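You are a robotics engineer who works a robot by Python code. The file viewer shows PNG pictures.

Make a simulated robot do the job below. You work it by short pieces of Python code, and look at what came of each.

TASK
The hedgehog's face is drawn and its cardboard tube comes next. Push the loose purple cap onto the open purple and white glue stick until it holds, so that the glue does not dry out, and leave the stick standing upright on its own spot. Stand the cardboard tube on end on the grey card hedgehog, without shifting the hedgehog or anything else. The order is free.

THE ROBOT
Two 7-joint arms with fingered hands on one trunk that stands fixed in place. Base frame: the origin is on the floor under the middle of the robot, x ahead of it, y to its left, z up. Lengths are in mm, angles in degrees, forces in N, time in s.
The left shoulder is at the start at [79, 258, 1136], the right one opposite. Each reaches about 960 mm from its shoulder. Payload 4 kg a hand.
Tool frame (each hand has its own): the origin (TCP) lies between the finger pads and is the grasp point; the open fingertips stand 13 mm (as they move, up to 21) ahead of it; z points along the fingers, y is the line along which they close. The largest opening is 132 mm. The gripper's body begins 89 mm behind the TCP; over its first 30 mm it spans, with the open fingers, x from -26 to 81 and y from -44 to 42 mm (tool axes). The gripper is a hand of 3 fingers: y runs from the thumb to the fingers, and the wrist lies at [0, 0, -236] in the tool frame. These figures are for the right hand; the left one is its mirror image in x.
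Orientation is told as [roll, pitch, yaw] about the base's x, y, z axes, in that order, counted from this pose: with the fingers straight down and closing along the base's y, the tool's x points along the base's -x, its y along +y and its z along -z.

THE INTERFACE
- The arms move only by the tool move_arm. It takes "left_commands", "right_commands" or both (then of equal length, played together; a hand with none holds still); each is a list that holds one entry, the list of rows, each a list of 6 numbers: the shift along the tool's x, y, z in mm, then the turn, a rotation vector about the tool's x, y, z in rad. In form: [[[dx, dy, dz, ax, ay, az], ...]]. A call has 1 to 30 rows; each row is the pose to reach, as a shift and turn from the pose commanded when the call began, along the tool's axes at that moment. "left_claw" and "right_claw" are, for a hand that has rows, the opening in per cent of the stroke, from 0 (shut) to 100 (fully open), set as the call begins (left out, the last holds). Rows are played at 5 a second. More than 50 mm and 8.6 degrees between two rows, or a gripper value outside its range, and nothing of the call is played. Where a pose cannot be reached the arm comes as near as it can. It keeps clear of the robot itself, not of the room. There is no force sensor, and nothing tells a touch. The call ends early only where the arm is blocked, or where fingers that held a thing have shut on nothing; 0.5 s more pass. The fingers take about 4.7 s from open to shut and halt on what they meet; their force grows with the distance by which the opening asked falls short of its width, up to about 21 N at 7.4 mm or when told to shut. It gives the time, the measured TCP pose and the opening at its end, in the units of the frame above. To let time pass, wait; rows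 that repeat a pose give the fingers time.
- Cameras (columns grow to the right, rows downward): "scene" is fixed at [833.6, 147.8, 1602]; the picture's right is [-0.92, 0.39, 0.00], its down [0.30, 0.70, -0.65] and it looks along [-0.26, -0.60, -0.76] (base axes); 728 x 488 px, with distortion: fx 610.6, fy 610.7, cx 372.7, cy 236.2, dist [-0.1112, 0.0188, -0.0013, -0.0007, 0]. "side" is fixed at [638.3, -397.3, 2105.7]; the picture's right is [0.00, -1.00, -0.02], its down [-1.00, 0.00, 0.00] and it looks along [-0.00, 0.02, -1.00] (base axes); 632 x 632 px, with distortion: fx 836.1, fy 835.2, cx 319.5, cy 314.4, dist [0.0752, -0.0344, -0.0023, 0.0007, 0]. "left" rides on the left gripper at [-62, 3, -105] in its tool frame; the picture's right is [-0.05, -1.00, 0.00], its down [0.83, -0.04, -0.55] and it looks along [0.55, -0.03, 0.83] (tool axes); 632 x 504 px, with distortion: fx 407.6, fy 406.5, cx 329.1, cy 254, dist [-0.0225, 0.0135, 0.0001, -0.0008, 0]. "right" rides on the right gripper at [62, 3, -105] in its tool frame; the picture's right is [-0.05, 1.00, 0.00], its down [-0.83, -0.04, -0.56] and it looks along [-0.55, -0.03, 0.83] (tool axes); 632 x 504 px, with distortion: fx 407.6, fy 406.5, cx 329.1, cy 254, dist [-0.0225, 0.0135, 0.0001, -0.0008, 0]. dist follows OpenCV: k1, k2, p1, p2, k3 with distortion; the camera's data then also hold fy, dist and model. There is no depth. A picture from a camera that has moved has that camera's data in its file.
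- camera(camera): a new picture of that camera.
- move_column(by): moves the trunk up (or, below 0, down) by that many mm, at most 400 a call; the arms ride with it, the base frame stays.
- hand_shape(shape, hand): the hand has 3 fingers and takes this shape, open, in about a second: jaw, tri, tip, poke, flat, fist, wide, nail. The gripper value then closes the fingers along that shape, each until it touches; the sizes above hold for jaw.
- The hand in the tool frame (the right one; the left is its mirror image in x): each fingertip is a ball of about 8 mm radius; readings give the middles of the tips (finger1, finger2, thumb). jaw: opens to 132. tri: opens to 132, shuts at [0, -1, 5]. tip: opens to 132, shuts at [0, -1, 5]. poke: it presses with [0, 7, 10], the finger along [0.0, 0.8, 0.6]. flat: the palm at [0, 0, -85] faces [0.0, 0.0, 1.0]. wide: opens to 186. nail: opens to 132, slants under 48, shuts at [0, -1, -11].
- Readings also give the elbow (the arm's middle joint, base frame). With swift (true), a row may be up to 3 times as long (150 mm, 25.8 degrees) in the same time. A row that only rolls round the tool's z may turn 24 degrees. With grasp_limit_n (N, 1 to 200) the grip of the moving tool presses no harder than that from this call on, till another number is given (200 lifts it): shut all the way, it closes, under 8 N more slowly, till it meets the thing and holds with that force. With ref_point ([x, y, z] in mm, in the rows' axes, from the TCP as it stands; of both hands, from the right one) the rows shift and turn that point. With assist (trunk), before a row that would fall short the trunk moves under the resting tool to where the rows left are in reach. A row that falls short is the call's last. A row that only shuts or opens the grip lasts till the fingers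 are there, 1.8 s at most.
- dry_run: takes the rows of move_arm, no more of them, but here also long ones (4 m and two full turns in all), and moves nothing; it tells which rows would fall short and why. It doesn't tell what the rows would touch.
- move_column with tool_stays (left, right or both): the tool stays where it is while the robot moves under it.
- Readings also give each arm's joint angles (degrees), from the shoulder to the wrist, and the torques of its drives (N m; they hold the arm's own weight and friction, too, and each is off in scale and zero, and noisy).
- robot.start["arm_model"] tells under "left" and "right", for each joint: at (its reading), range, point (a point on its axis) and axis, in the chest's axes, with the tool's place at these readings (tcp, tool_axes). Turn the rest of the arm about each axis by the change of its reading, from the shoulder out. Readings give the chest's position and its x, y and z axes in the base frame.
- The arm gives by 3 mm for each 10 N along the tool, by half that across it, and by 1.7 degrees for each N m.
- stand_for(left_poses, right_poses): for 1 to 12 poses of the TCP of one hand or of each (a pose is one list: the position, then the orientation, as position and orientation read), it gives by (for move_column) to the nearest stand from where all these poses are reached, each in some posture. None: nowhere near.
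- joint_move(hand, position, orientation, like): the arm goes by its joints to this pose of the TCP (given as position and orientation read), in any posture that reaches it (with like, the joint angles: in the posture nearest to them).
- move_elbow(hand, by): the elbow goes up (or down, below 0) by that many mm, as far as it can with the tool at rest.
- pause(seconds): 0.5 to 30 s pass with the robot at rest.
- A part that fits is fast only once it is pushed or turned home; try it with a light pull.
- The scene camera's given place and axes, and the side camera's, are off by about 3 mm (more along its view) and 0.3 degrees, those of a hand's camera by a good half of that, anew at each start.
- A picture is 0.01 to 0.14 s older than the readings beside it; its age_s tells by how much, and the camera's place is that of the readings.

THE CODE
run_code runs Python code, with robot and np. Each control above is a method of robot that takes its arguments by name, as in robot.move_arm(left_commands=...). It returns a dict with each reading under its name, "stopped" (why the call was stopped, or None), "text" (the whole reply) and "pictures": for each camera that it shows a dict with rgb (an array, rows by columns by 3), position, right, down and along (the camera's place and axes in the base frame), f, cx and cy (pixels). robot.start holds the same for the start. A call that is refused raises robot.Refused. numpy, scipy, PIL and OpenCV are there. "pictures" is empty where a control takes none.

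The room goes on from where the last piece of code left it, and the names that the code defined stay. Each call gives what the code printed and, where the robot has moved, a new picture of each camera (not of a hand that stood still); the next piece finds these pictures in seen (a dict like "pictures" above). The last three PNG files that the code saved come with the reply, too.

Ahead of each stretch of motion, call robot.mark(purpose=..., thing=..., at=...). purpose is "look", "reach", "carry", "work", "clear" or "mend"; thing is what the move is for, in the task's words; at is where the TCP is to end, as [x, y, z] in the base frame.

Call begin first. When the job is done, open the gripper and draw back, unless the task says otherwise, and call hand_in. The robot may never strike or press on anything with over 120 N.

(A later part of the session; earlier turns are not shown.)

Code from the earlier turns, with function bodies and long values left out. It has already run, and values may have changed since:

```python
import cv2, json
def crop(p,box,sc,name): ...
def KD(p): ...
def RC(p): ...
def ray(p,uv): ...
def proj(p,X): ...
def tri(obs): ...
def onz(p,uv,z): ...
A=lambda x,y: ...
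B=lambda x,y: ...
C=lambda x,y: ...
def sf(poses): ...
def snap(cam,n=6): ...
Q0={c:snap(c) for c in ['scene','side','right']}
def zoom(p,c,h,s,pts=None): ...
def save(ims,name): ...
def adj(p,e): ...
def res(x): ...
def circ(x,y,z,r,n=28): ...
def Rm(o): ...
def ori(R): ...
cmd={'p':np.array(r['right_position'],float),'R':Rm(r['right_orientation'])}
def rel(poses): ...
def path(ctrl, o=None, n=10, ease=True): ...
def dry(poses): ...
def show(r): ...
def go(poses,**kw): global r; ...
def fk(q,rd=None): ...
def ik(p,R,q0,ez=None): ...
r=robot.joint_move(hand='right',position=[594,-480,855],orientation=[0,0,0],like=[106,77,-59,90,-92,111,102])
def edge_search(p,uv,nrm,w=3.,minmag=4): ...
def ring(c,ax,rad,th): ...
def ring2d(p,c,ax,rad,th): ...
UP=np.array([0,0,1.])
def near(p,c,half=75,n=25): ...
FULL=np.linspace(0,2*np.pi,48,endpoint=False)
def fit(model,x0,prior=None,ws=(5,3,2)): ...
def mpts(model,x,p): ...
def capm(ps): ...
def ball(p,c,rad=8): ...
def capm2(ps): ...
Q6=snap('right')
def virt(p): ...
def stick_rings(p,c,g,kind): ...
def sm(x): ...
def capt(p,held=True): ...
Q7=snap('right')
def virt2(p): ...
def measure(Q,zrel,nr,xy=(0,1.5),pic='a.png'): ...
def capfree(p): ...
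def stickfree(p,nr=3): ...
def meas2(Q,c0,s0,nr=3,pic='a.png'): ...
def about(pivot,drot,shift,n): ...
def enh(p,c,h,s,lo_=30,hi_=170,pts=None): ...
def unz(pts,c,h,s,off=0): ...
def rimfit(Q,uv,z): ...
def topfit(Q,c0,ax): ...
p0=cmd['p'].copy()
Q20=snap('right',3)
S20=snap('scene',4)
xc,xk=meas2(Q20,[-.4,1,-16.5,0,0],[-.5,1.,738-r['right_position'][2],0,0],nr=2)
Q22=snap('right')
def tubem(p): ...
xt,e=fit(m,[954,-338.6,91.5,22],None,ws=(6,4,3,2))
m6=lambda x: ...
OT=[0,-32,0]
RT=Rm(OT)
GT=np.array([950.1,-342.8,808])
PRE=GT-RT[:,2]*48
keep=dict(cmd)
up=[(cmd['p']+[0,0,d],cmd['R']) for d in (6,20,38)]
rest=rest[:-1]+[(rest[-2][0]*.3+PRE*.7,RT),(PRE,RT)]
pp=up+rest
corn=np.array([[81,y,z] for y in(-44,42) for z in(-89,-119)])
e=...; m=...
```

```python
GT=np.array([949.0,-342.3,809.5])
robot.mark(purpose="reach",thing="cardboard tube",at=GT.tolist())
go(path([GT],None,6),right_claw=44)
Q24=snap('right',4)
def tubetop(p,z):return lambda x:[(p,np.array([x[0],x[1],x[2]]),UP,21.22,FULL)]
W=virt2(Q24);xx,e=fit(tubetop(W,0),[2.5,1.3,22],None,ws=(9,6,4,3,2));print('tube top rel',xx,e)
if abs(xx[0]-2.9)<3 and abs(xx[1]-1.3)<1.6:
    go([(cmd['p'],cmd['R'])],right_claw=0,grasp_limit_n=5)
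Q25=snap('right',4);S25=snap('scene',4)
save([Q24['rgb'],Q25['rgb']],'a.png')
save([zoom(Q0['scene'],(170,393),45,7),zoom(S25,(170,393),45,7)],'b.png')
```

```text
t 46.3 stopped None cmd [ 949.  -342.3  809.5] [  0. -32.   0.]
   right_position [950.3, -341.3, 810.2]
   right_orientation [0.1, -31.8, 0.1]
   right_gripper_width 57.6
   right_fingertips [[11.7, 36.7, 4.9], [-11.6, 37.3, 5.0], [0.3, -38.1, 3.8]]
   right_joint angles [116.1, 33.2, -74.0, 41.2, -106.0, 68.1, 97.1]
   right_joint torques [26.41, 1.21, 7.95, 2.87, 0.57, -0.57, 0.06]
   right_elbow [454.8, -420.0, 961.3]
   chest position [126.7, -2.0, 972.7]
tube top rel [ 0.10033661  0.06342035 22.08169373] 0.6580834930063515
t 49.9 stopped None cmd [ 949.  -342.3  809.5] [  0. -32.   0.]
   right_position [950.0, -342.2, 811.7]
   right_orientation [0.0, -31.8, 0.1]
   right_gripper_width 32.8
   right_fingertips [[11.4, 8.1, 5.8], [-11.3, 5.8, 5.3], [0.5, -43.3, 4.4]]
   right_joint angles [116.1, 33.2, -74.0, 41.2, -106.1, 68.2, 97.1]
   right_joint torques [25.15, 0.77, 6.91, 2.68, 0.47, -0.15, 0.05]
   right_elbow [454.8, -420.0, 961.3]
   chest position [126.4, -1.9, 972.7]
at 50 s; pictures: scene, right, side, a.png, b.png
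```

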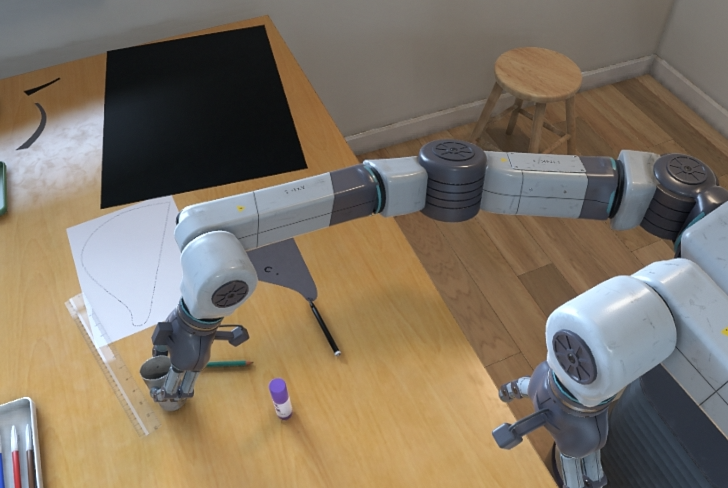

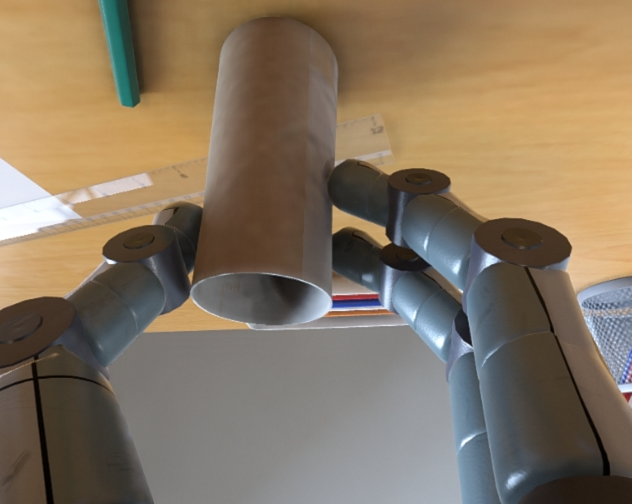

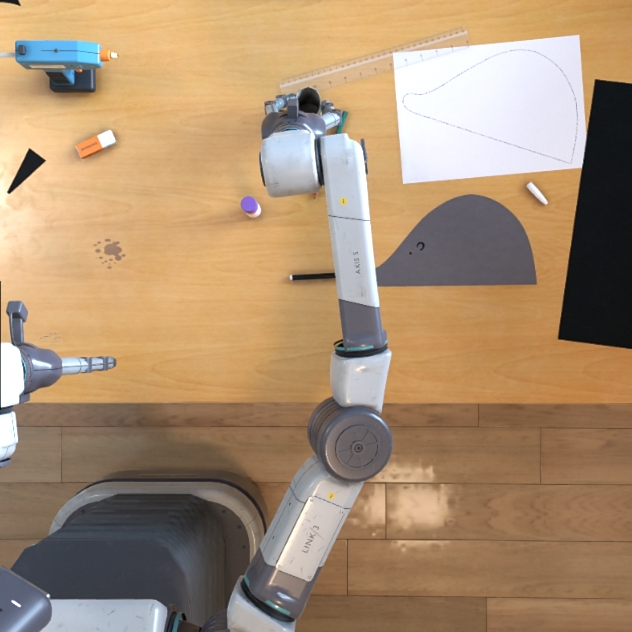

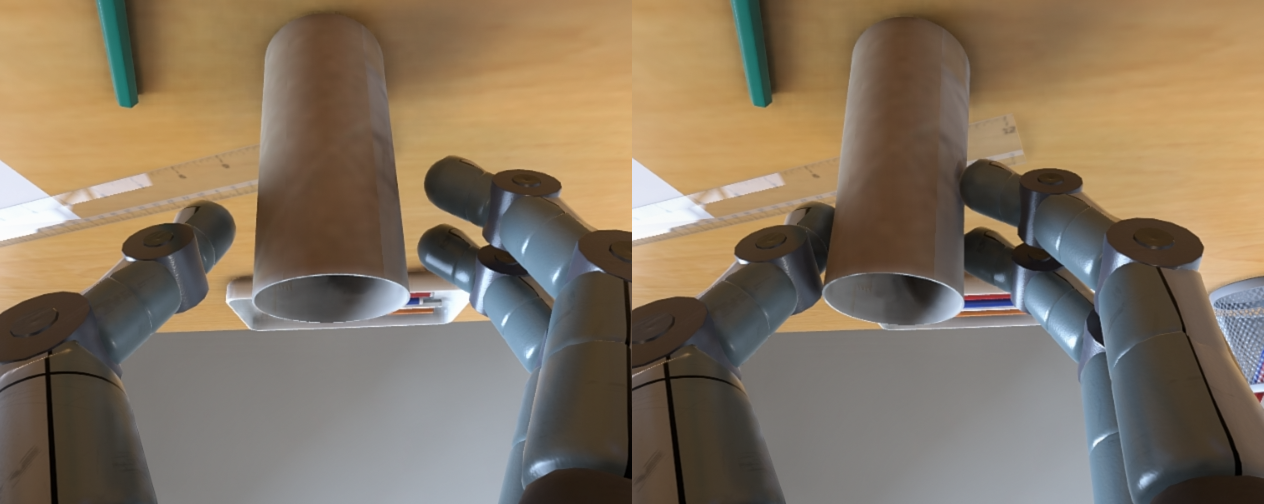

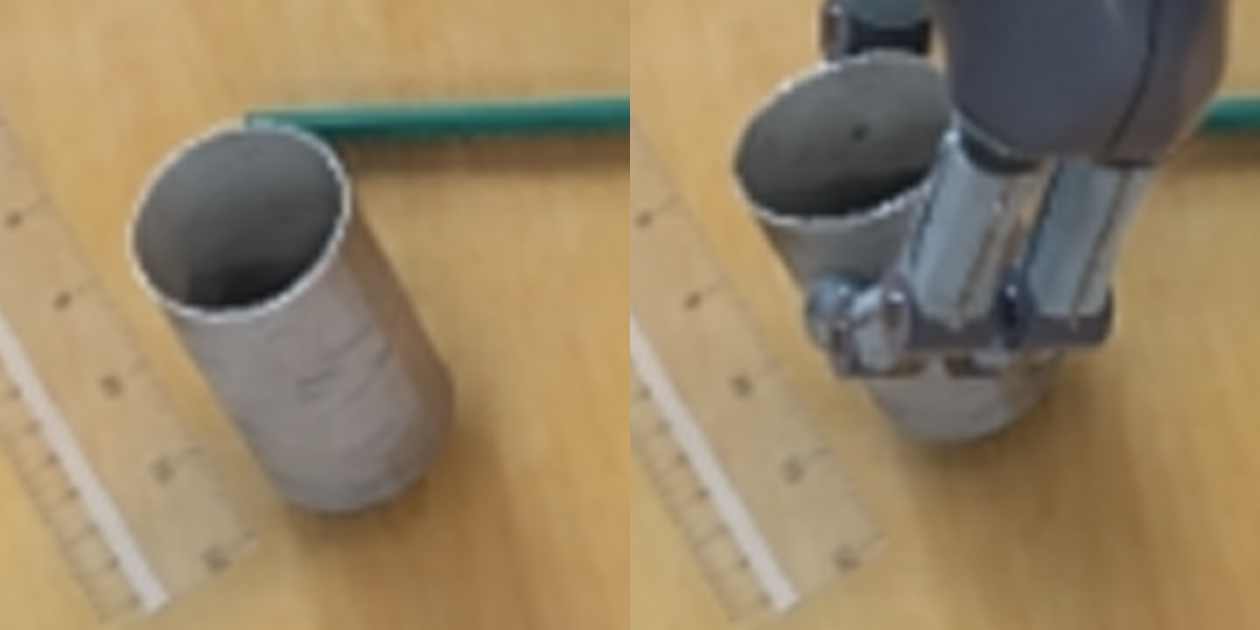

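```python
robot.mark(purpose="mend",thing="cardboard tube",at=cmd['p'].tolist())
go([(cmd['p']+[0,0,1.0],cmd['R'])],right_claw=28)
Q26=snap('right',4);S26=snap('scene',4)
save([Q25['rgb'],Q26['rgb']],'a.png')
save([zoom(S25,(170,393),45,7),zoom(S26,(170,393),45,7)],'b.png')
```

```text
t 50.8 stopped None cmd [ 949.  -342.3  810.5] [  0. -32.   0.]
   right_position [948.6, -342.1, 810.2]
   right_orientation [0.1, -31.6, 0.1]
   right_gripper_width 39.5
   right_fingertips [[11.3, 31.2, 5.1], [-11.5, 30.4, 4.5], [0.0, -24.9, 4.6]]
   right_joint angles [116.2, 33.2, -74.0, 41.2, -106.1, 68.3, 97.2]
   right_joint torques [27.43, 1.44, 8.5, 3.18, 0.71, -0.45, 0.07]
   right_elbow [455.6, -417.2, 963.1]
   chest position [126.8, -2.0, 972.6]
at 51 s; pictures: scene, right, side, a.png, b.png
```

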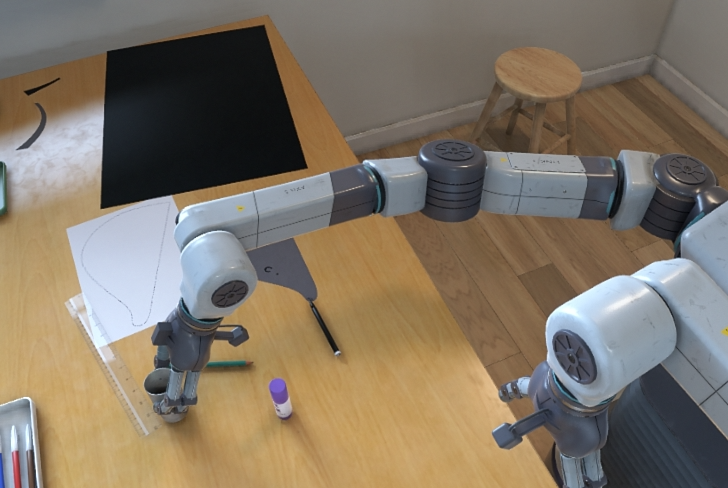

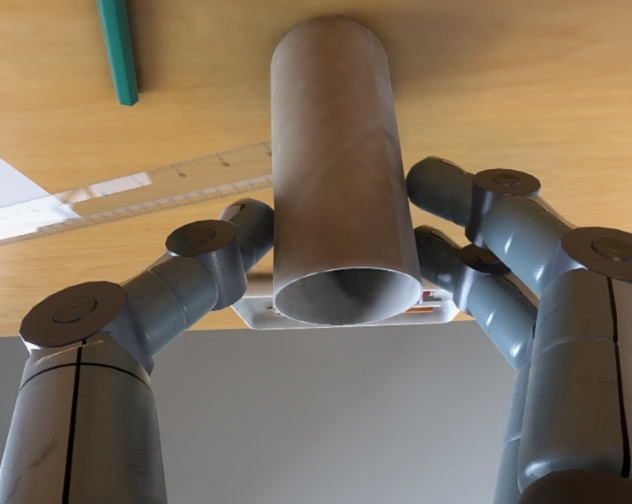

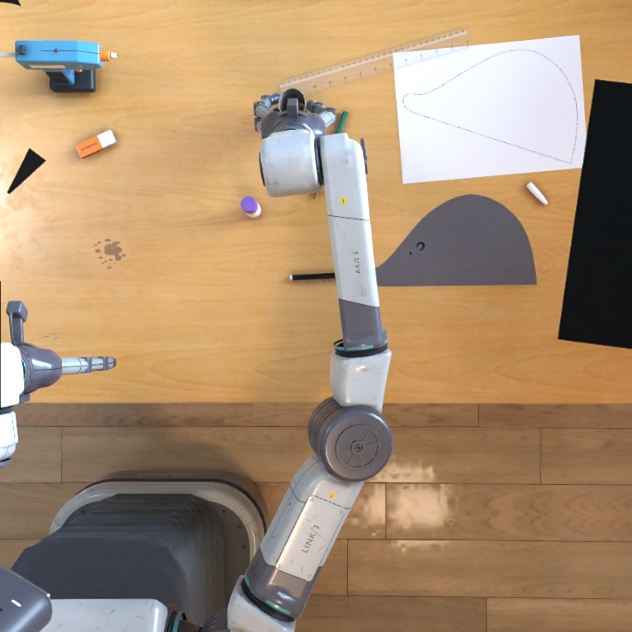

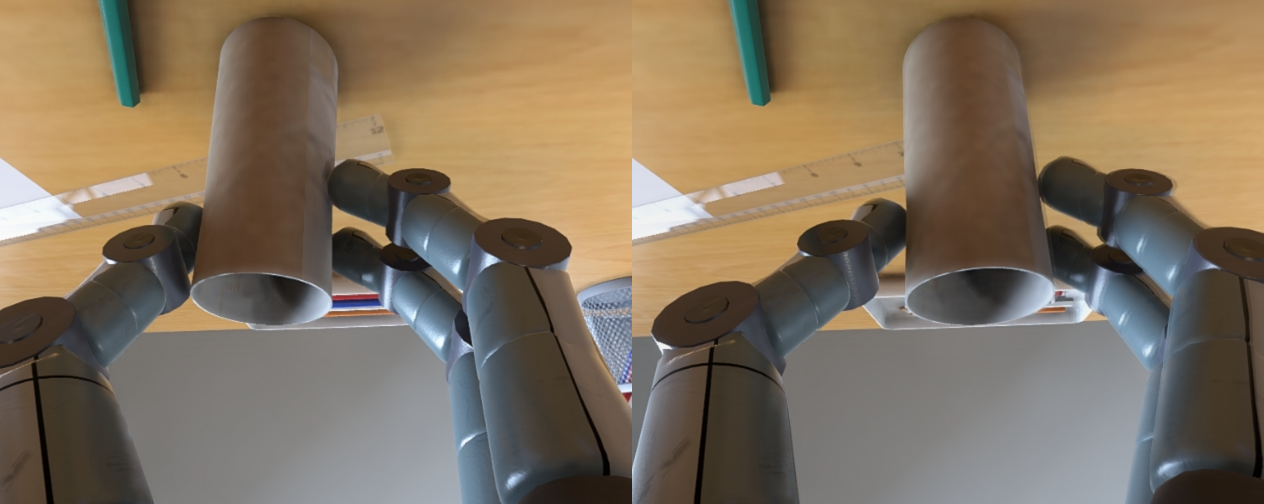

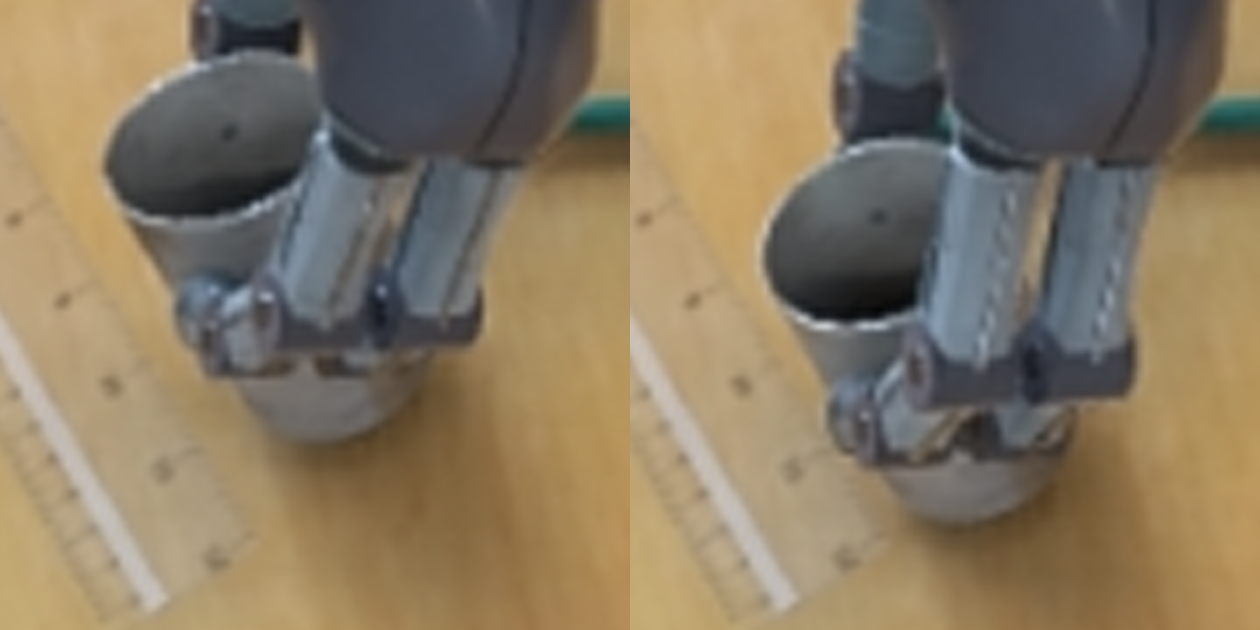

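```python
a=snap('right',2);b=snap('right',2);print('change',np.abs(cv2.GaussianBlur(a['f32']-b['f32'],(0,0),2)).max(),np.abs(cv2.GaussianBlur(a['f32']-seen['right']['rgb'],(0,0),2)).max())
Q26=b
robot.mark(purpose="carry",thing="cardboard tube",at=[944,-348,840])
p0=cmd['p'].copy()
go([(p0+d,cmd['R']) for d in ([0,0,4],[0,0,12],[-1.5,-2,22],[-5,-6,30])])
Q27=snap('right',4)
save([Q26['rgb'],Q27['rgb']],'a.png')
```

```text
change 14.612534 6.709208
t 52.5 stopped None cmd [ 944.  -348.3  840.5] [  0. -32.   0.]
   right_position [945.1, -347.6, 841.7]
   right_orientation [0.2, -31.8, 0.1]
   right_gripper_width 37.2
   right_fingertips [[11.6, 29.6, 6.0], [-12.1, 28.7, 5.2], [0.0, -24.9, 4.6]]
   right_joint angles [118.7, 34.0, -73.5, 41.7, -105.8, 71.1, 96.6]
   right_joint torques [27.15, 0.19, 8.25, 2.73, 0.75, -0.4, 0.01]
   right_elbow [451.4, -422.2, 976.4]
   chest position [126.6, -2.1, 972.7]
at 53 s; pictures: scene, right, side, a.png
```

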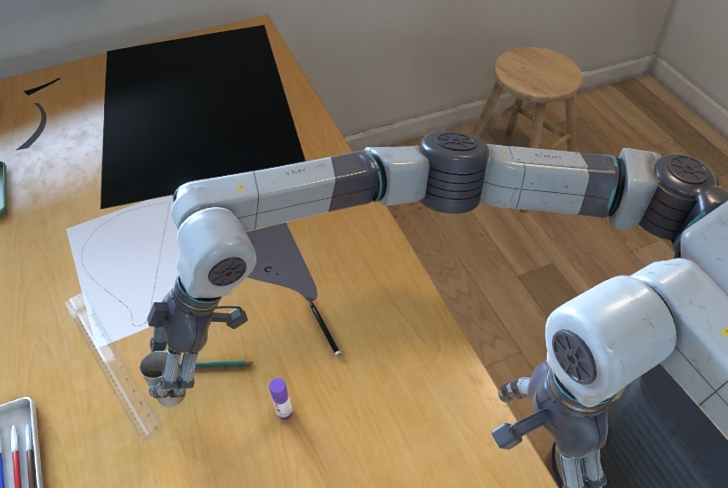

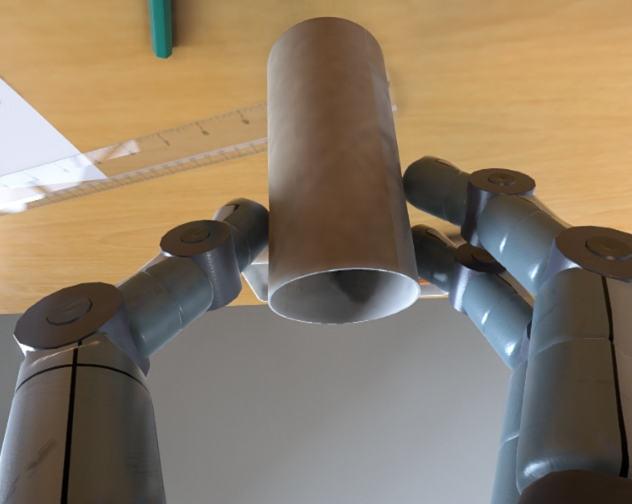

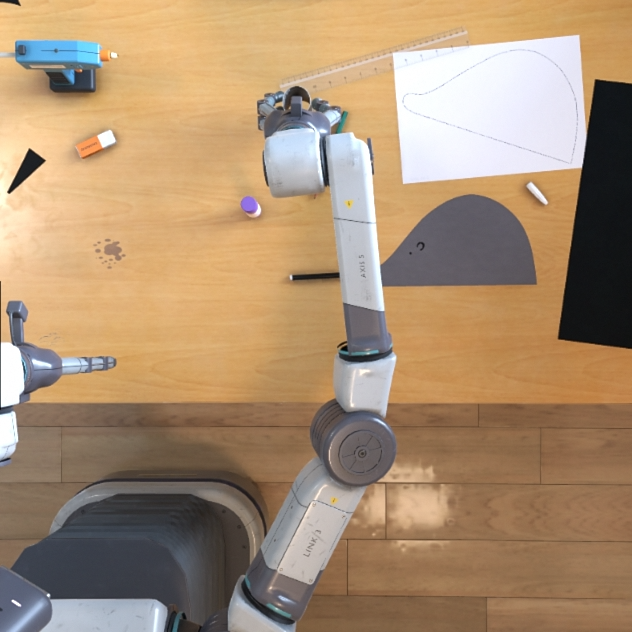

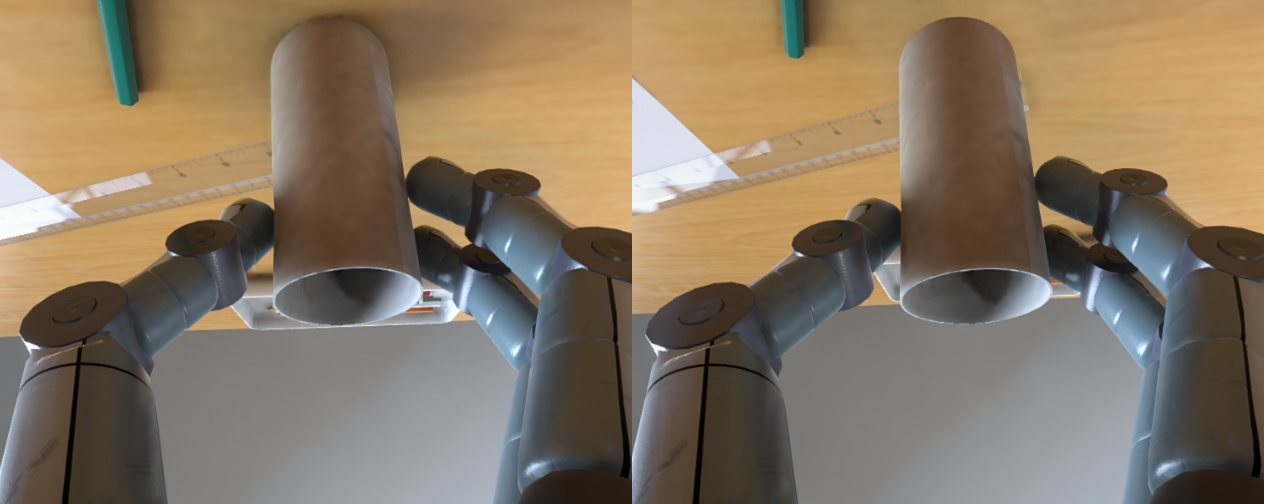

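```python
robot.mark(purpose="carry",thing="cardboard tube",at=[746,-624,821])
pp=path([[900,-420,875],[746,-624,880],[746,-624,821]],None,16)
print(dry(pp))
go(pp)
Q28=snap('right',4);S28=snap('scene',4)
def tubefree(p):
    def m(x):
        ax=np.array([x[3],x[4],1.]);ax/=np.linalg.norm(ax);c=x[:3]
        return [(p,c+ax*92.3,ax,21.22,FULL),(p,c,ax,21.4,near(p,c,70))]
    return m
for Q in (Q24,Q26,Q27,Q28):
    W=virt2(Q);xx,e=fit(tubefree(W),[0,2,-71,0,0],None,ws=(10,6,4,3,2));print(xx[:3].round(1),np.degrees(xx[3:]).round(1),round(e,2),(Q['position']-W['position']).round(1))
save([Q27['rgb'],Q28['rgb']],'a.png')
```

```text
every row is in reach
right fingertips at the last pose, as now bent (base frame): [[739.0, -594.0, 810.0], [759.0, -595.0, 823.0], [748.0, -650.0, 818.0]]
t 56.3 stopped None cmd [ 746. -624.  821.] [  0. -32.   0.]
   right_position [745.4, -626.8, 822.2]
   right_orientation [0.2, -31.8, 0.1]
   right_gripper_width 37.6
   right_fingertips [[12.9, 29.7, 5.1], [-12.1, 28.7, 5.2], [0.0, -24.5, 3.6]]
   right_joint angles [107.8, 78.9, -69.2, 68.5, -89.7, 69.4, 78.0]
   right_joint torques [15.14, 3.11, 10.61, 1.15, 0.78, -0.44, 0.05]
   right_elbow [249.3, -587.2, 954.9]
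   chest position [124.0, -1.1, 975.1]
[  0.7  -0.1 -70.4] [-0.   0.1] 0.75 [ 951.9 -339.9  810.2]
[  2.4   1.5 -70. ] [-2.2  2.4] 0.83 [ 951.2 -340.9  809.8]
[  2.8   0.5 -70.8] [-1.3  1.8] 0.64 [ 945.9 -346.8  842.9]
[  2.2   0.9 -71.1] [-0.5  1.7] 0.69 [ 746.4 -626.8  822.5]
at 57 s; pictures: scene, right, side, a.png
```

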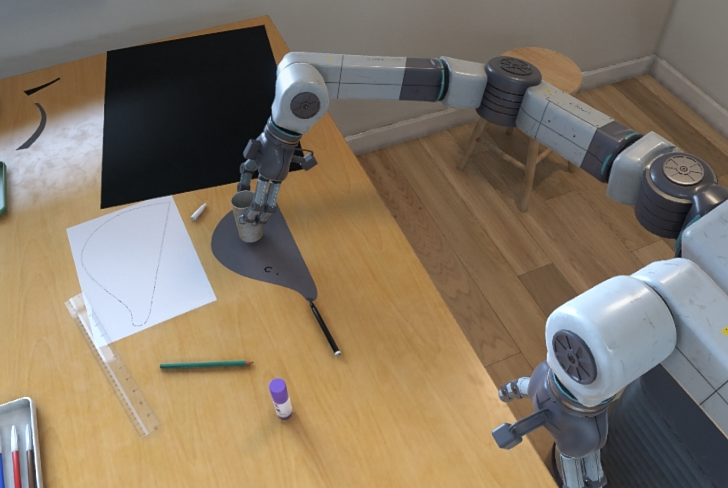

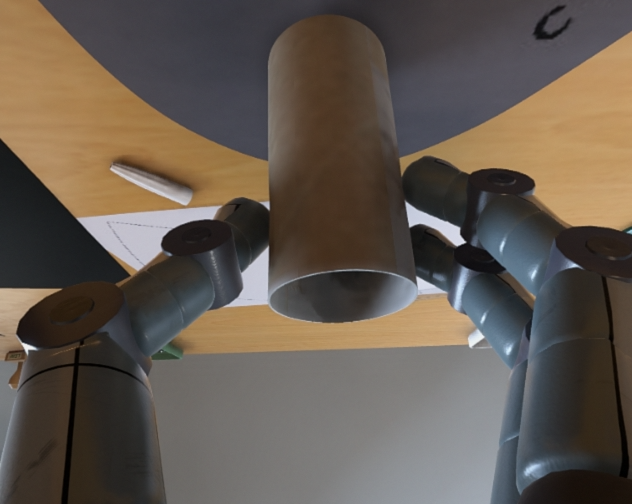

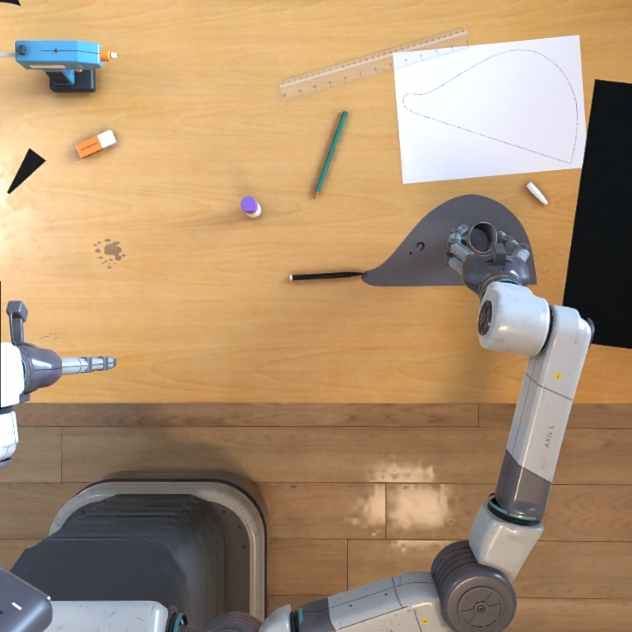

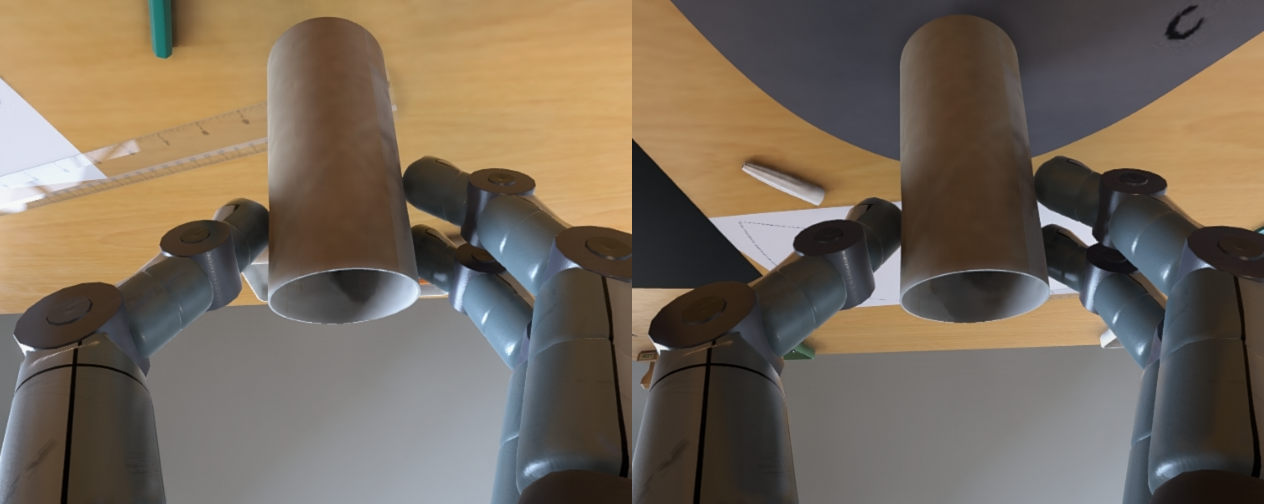

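```python
pp=about([2,1,-71],[1.6,.4,0],[0,0,-7],3)
pp+=[(pp[-1][0]+[0,0,-d],pp[-1][1]) for d in (2,3.6,4.7)]
robot.mark(purpose="carry",thing="cardboard tube",at=pp[-1][0].round(1).tolist())
go(pp)
Q29=snap('right',3)
robot.mark(purpose="clear",thing="cardboard tube",at=cmd['p'].round(1).tolist())
go([(cmd['p'],cmd['R'])],right_claw=52)
Q30=snap('right',3)
for Q in (Q29,Q30):
    W=virt2(Q);xx,e=fit(tubefree(W),[1,3,-71,0,0],None,ws=(10,6,4,3,2));print(xx[:3].round(1),np.degrees(xx[3:]).round(1),round(e,2),(Q['position']-W['position']).round(1))
save([Q29['rgb'],Q30['rgb']],'a.png')
```

```text
t 58.1 stopped None cmd [ 746.5 -626.   809.3] [  1.9 -31.6  -1. ]
   right_position [746.5, -625.1, 810.6]
   right_orientation [1.6, -31.6, -0.7]
   right_gripper_width 36.9
   right_fingertips [[11.9, 29.3, 6.5], [-11.6, 29.4, 5.9], [0.2, -26.1, 4.2]]
   right_joint angles [106.3, 78.8, -69.4, 67.8, -88.0, 68.1, 77.5]
   right_joint torques [13.81, 3.59, 9.9, 1.47, 0.66, -0.24, 0.04]
   right_elbow [249.3, -584.1, 951.7]
   chest position [123.9, -0.9, 975.1]
t 59.1 stopped None cmd [ 746.5 -626.   809.3] [  1.9 -31.6  -1. ]
   right_position [745.9, -625.9, 809.0]
   right_orientation [1.6, -31.5, -0.7]
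   right_gripper_width 68.3
   right_fingertips [[12.1, 42.4, 3.9], [-12.3, 42.0, 5.6], [0.3, -42.7, 4.2]]
   right_joint angles [106.2, 78.8, -69.4, 67.8, -88.0, 68.1, 77.5]
   right_joint torques [15.56, 4.03, 10.54, 1.6, 0.82, -0.46, 0.01]
   right_elbow [252.2, -584.4, 951.0]
   chest position [124.0, -1.0, 975.1]
[  3.3   1.6 -70.9] [-1.3  1.1] 0.68 [ 747.5 -625.7  810.1]
[  3.2   1.7 -69.9] [0.1 0.1] 0.66 [ 747.4 -625.2  808.9]
at 59 s; pictures: scene, right, side, a.png
```

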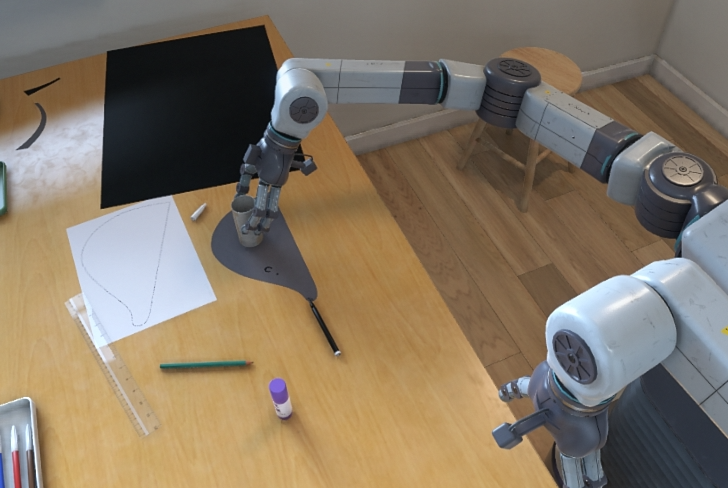

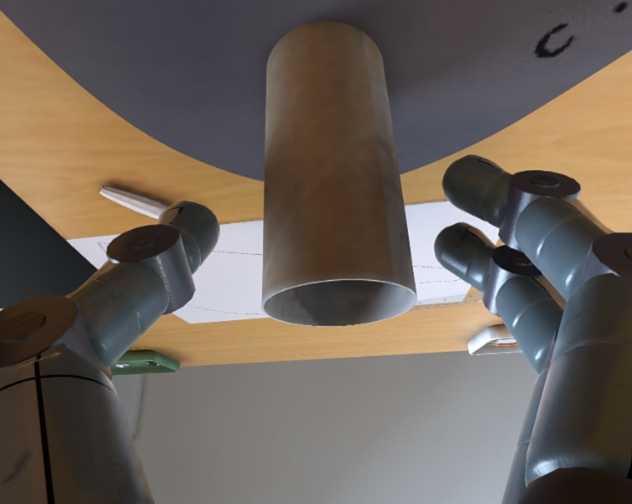

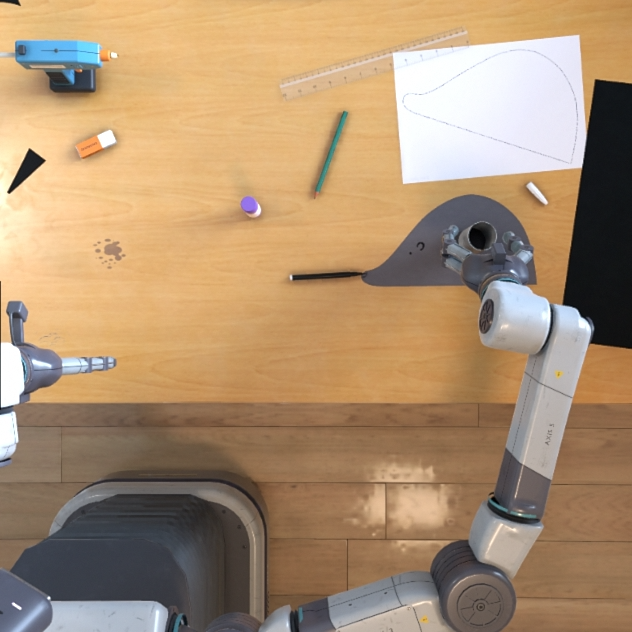

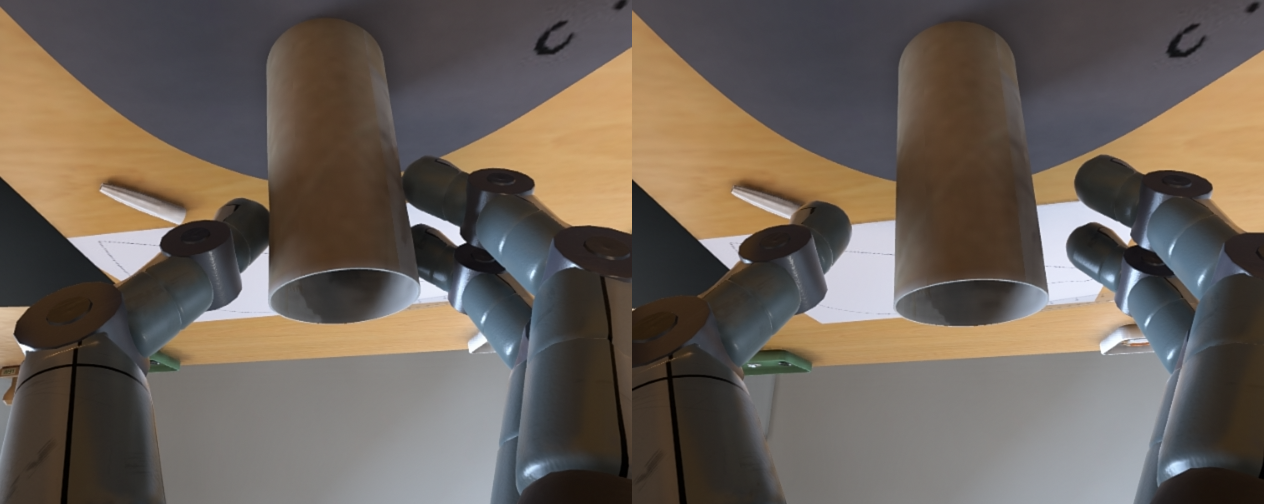

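```python
e=cmd['p']-cmd['R'][:,2]*80;END=np.array([625,-628,930.])
pp=path([e,END],None,9);t=dry(pp);print(t)
if 'every row' in t:
    robot.mark(purpose="clear",thing="cardboard tube",at=END.tolist())
    go(pp,right_claw=85)
F={c:snap(c,4) for c in ['scene','side','right']}
d=np.abs(F['side']['f32']-Q0['side']['f32']);save([F['side']['rgb'],np.clip(d*3,0,255).astype(np.uint8)],'a.png')
save([zoom(Q0['scene'],(281,399),28,9),zoom(F['scene'],(281,399),28,9),zoom(F['side'],(474,238),28,9)],'b.png')
```

```text
every row is in reach
right fingertips at the last pose, as now bent (base frame): [[618.0, -585.0, 921.0], [639.0, -586.0, 932.0], [627.0, -671.0, 926.0]]
t 61.3 stopped None cmd [ 625. -628.  930.] [  1.9 -31.6  -1. ]
   right_position [625.1, -627.5, 929.1]
   right_orientation [1.5, -31.5, -0.7]
   right_gripper_width 110.8
   right_fingertips [[11.9, 63.0, 5.6], [-11.9, 64.1, 5.4], [-0.4, -64.4, 4.1]]
   right_joint angles [111.9, 94.1, -60.6, 83.5, -85.7, 83.6, 80.3]
   right_joint torques [9.53, 2.4, 10.89, 1.23, 0.77, -0.37, 0.0]
   right_elbow [160.8, -600.5, 974.0]
   chest position [125.1, -2.9, 973.2]
at 61 s; pictures: scene, right, side, a.png, b.png
```

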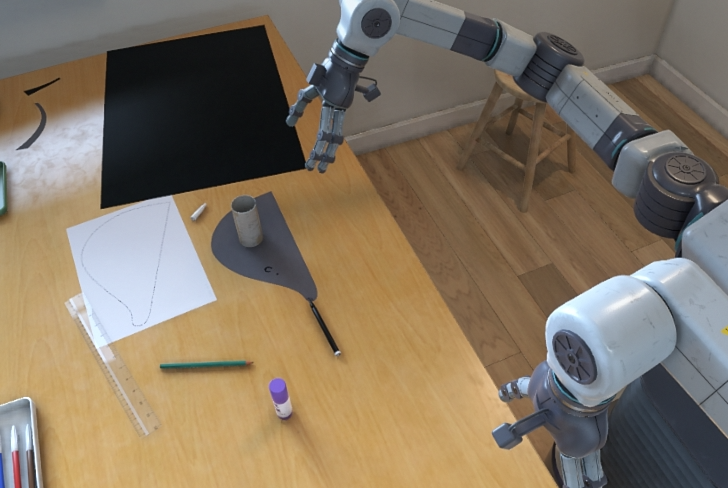

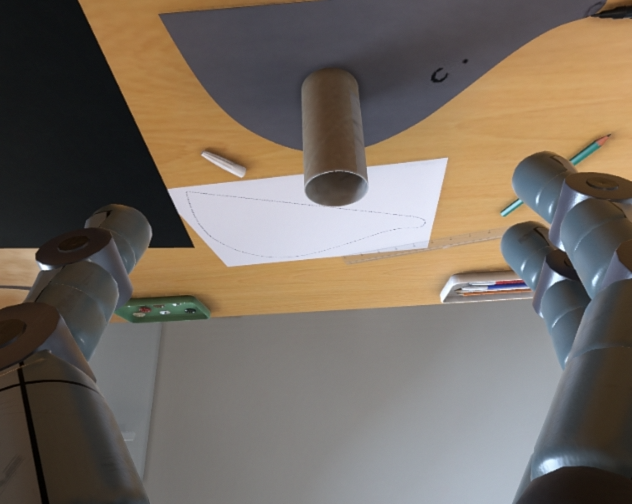

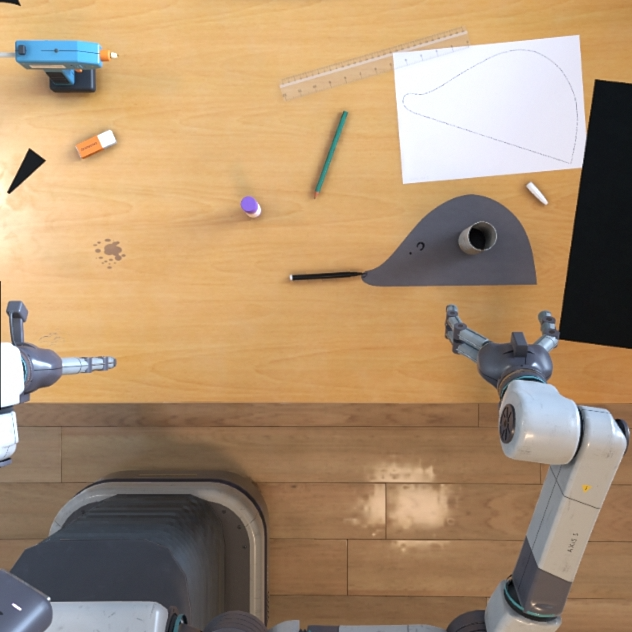

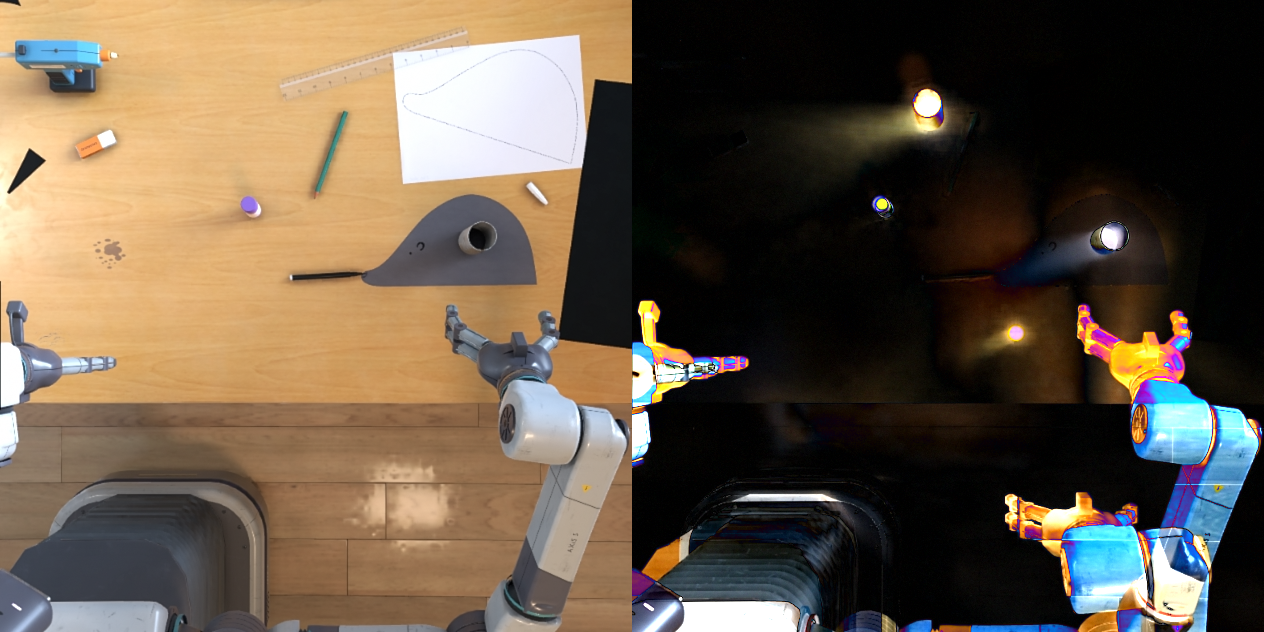

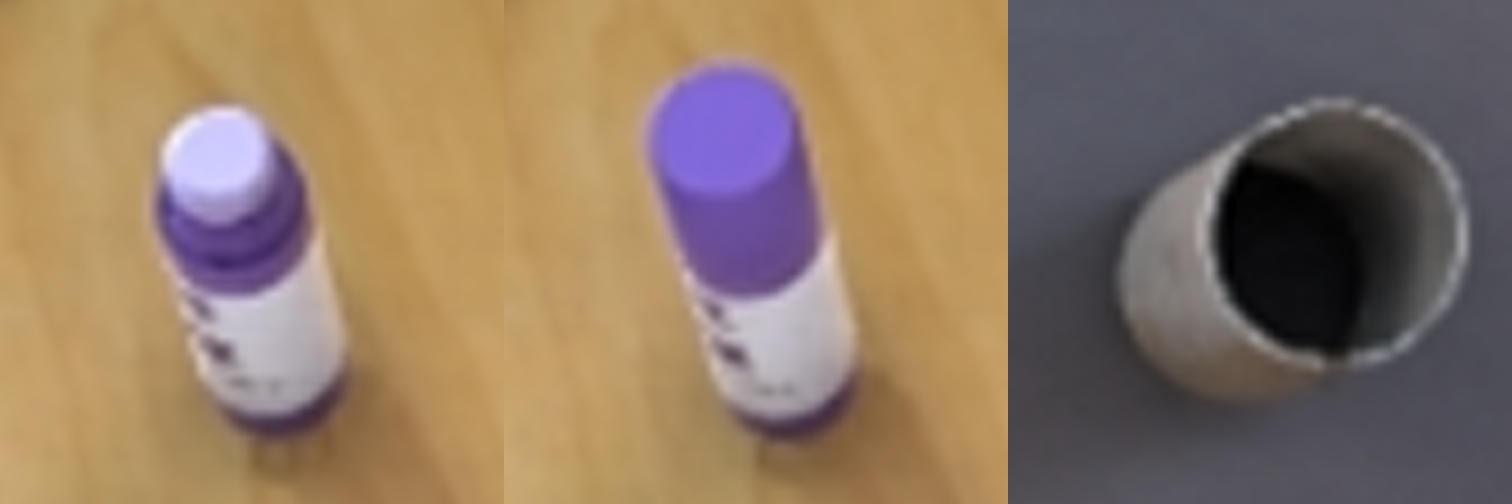

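Request:
hand_in()

```text
Handed in.
```

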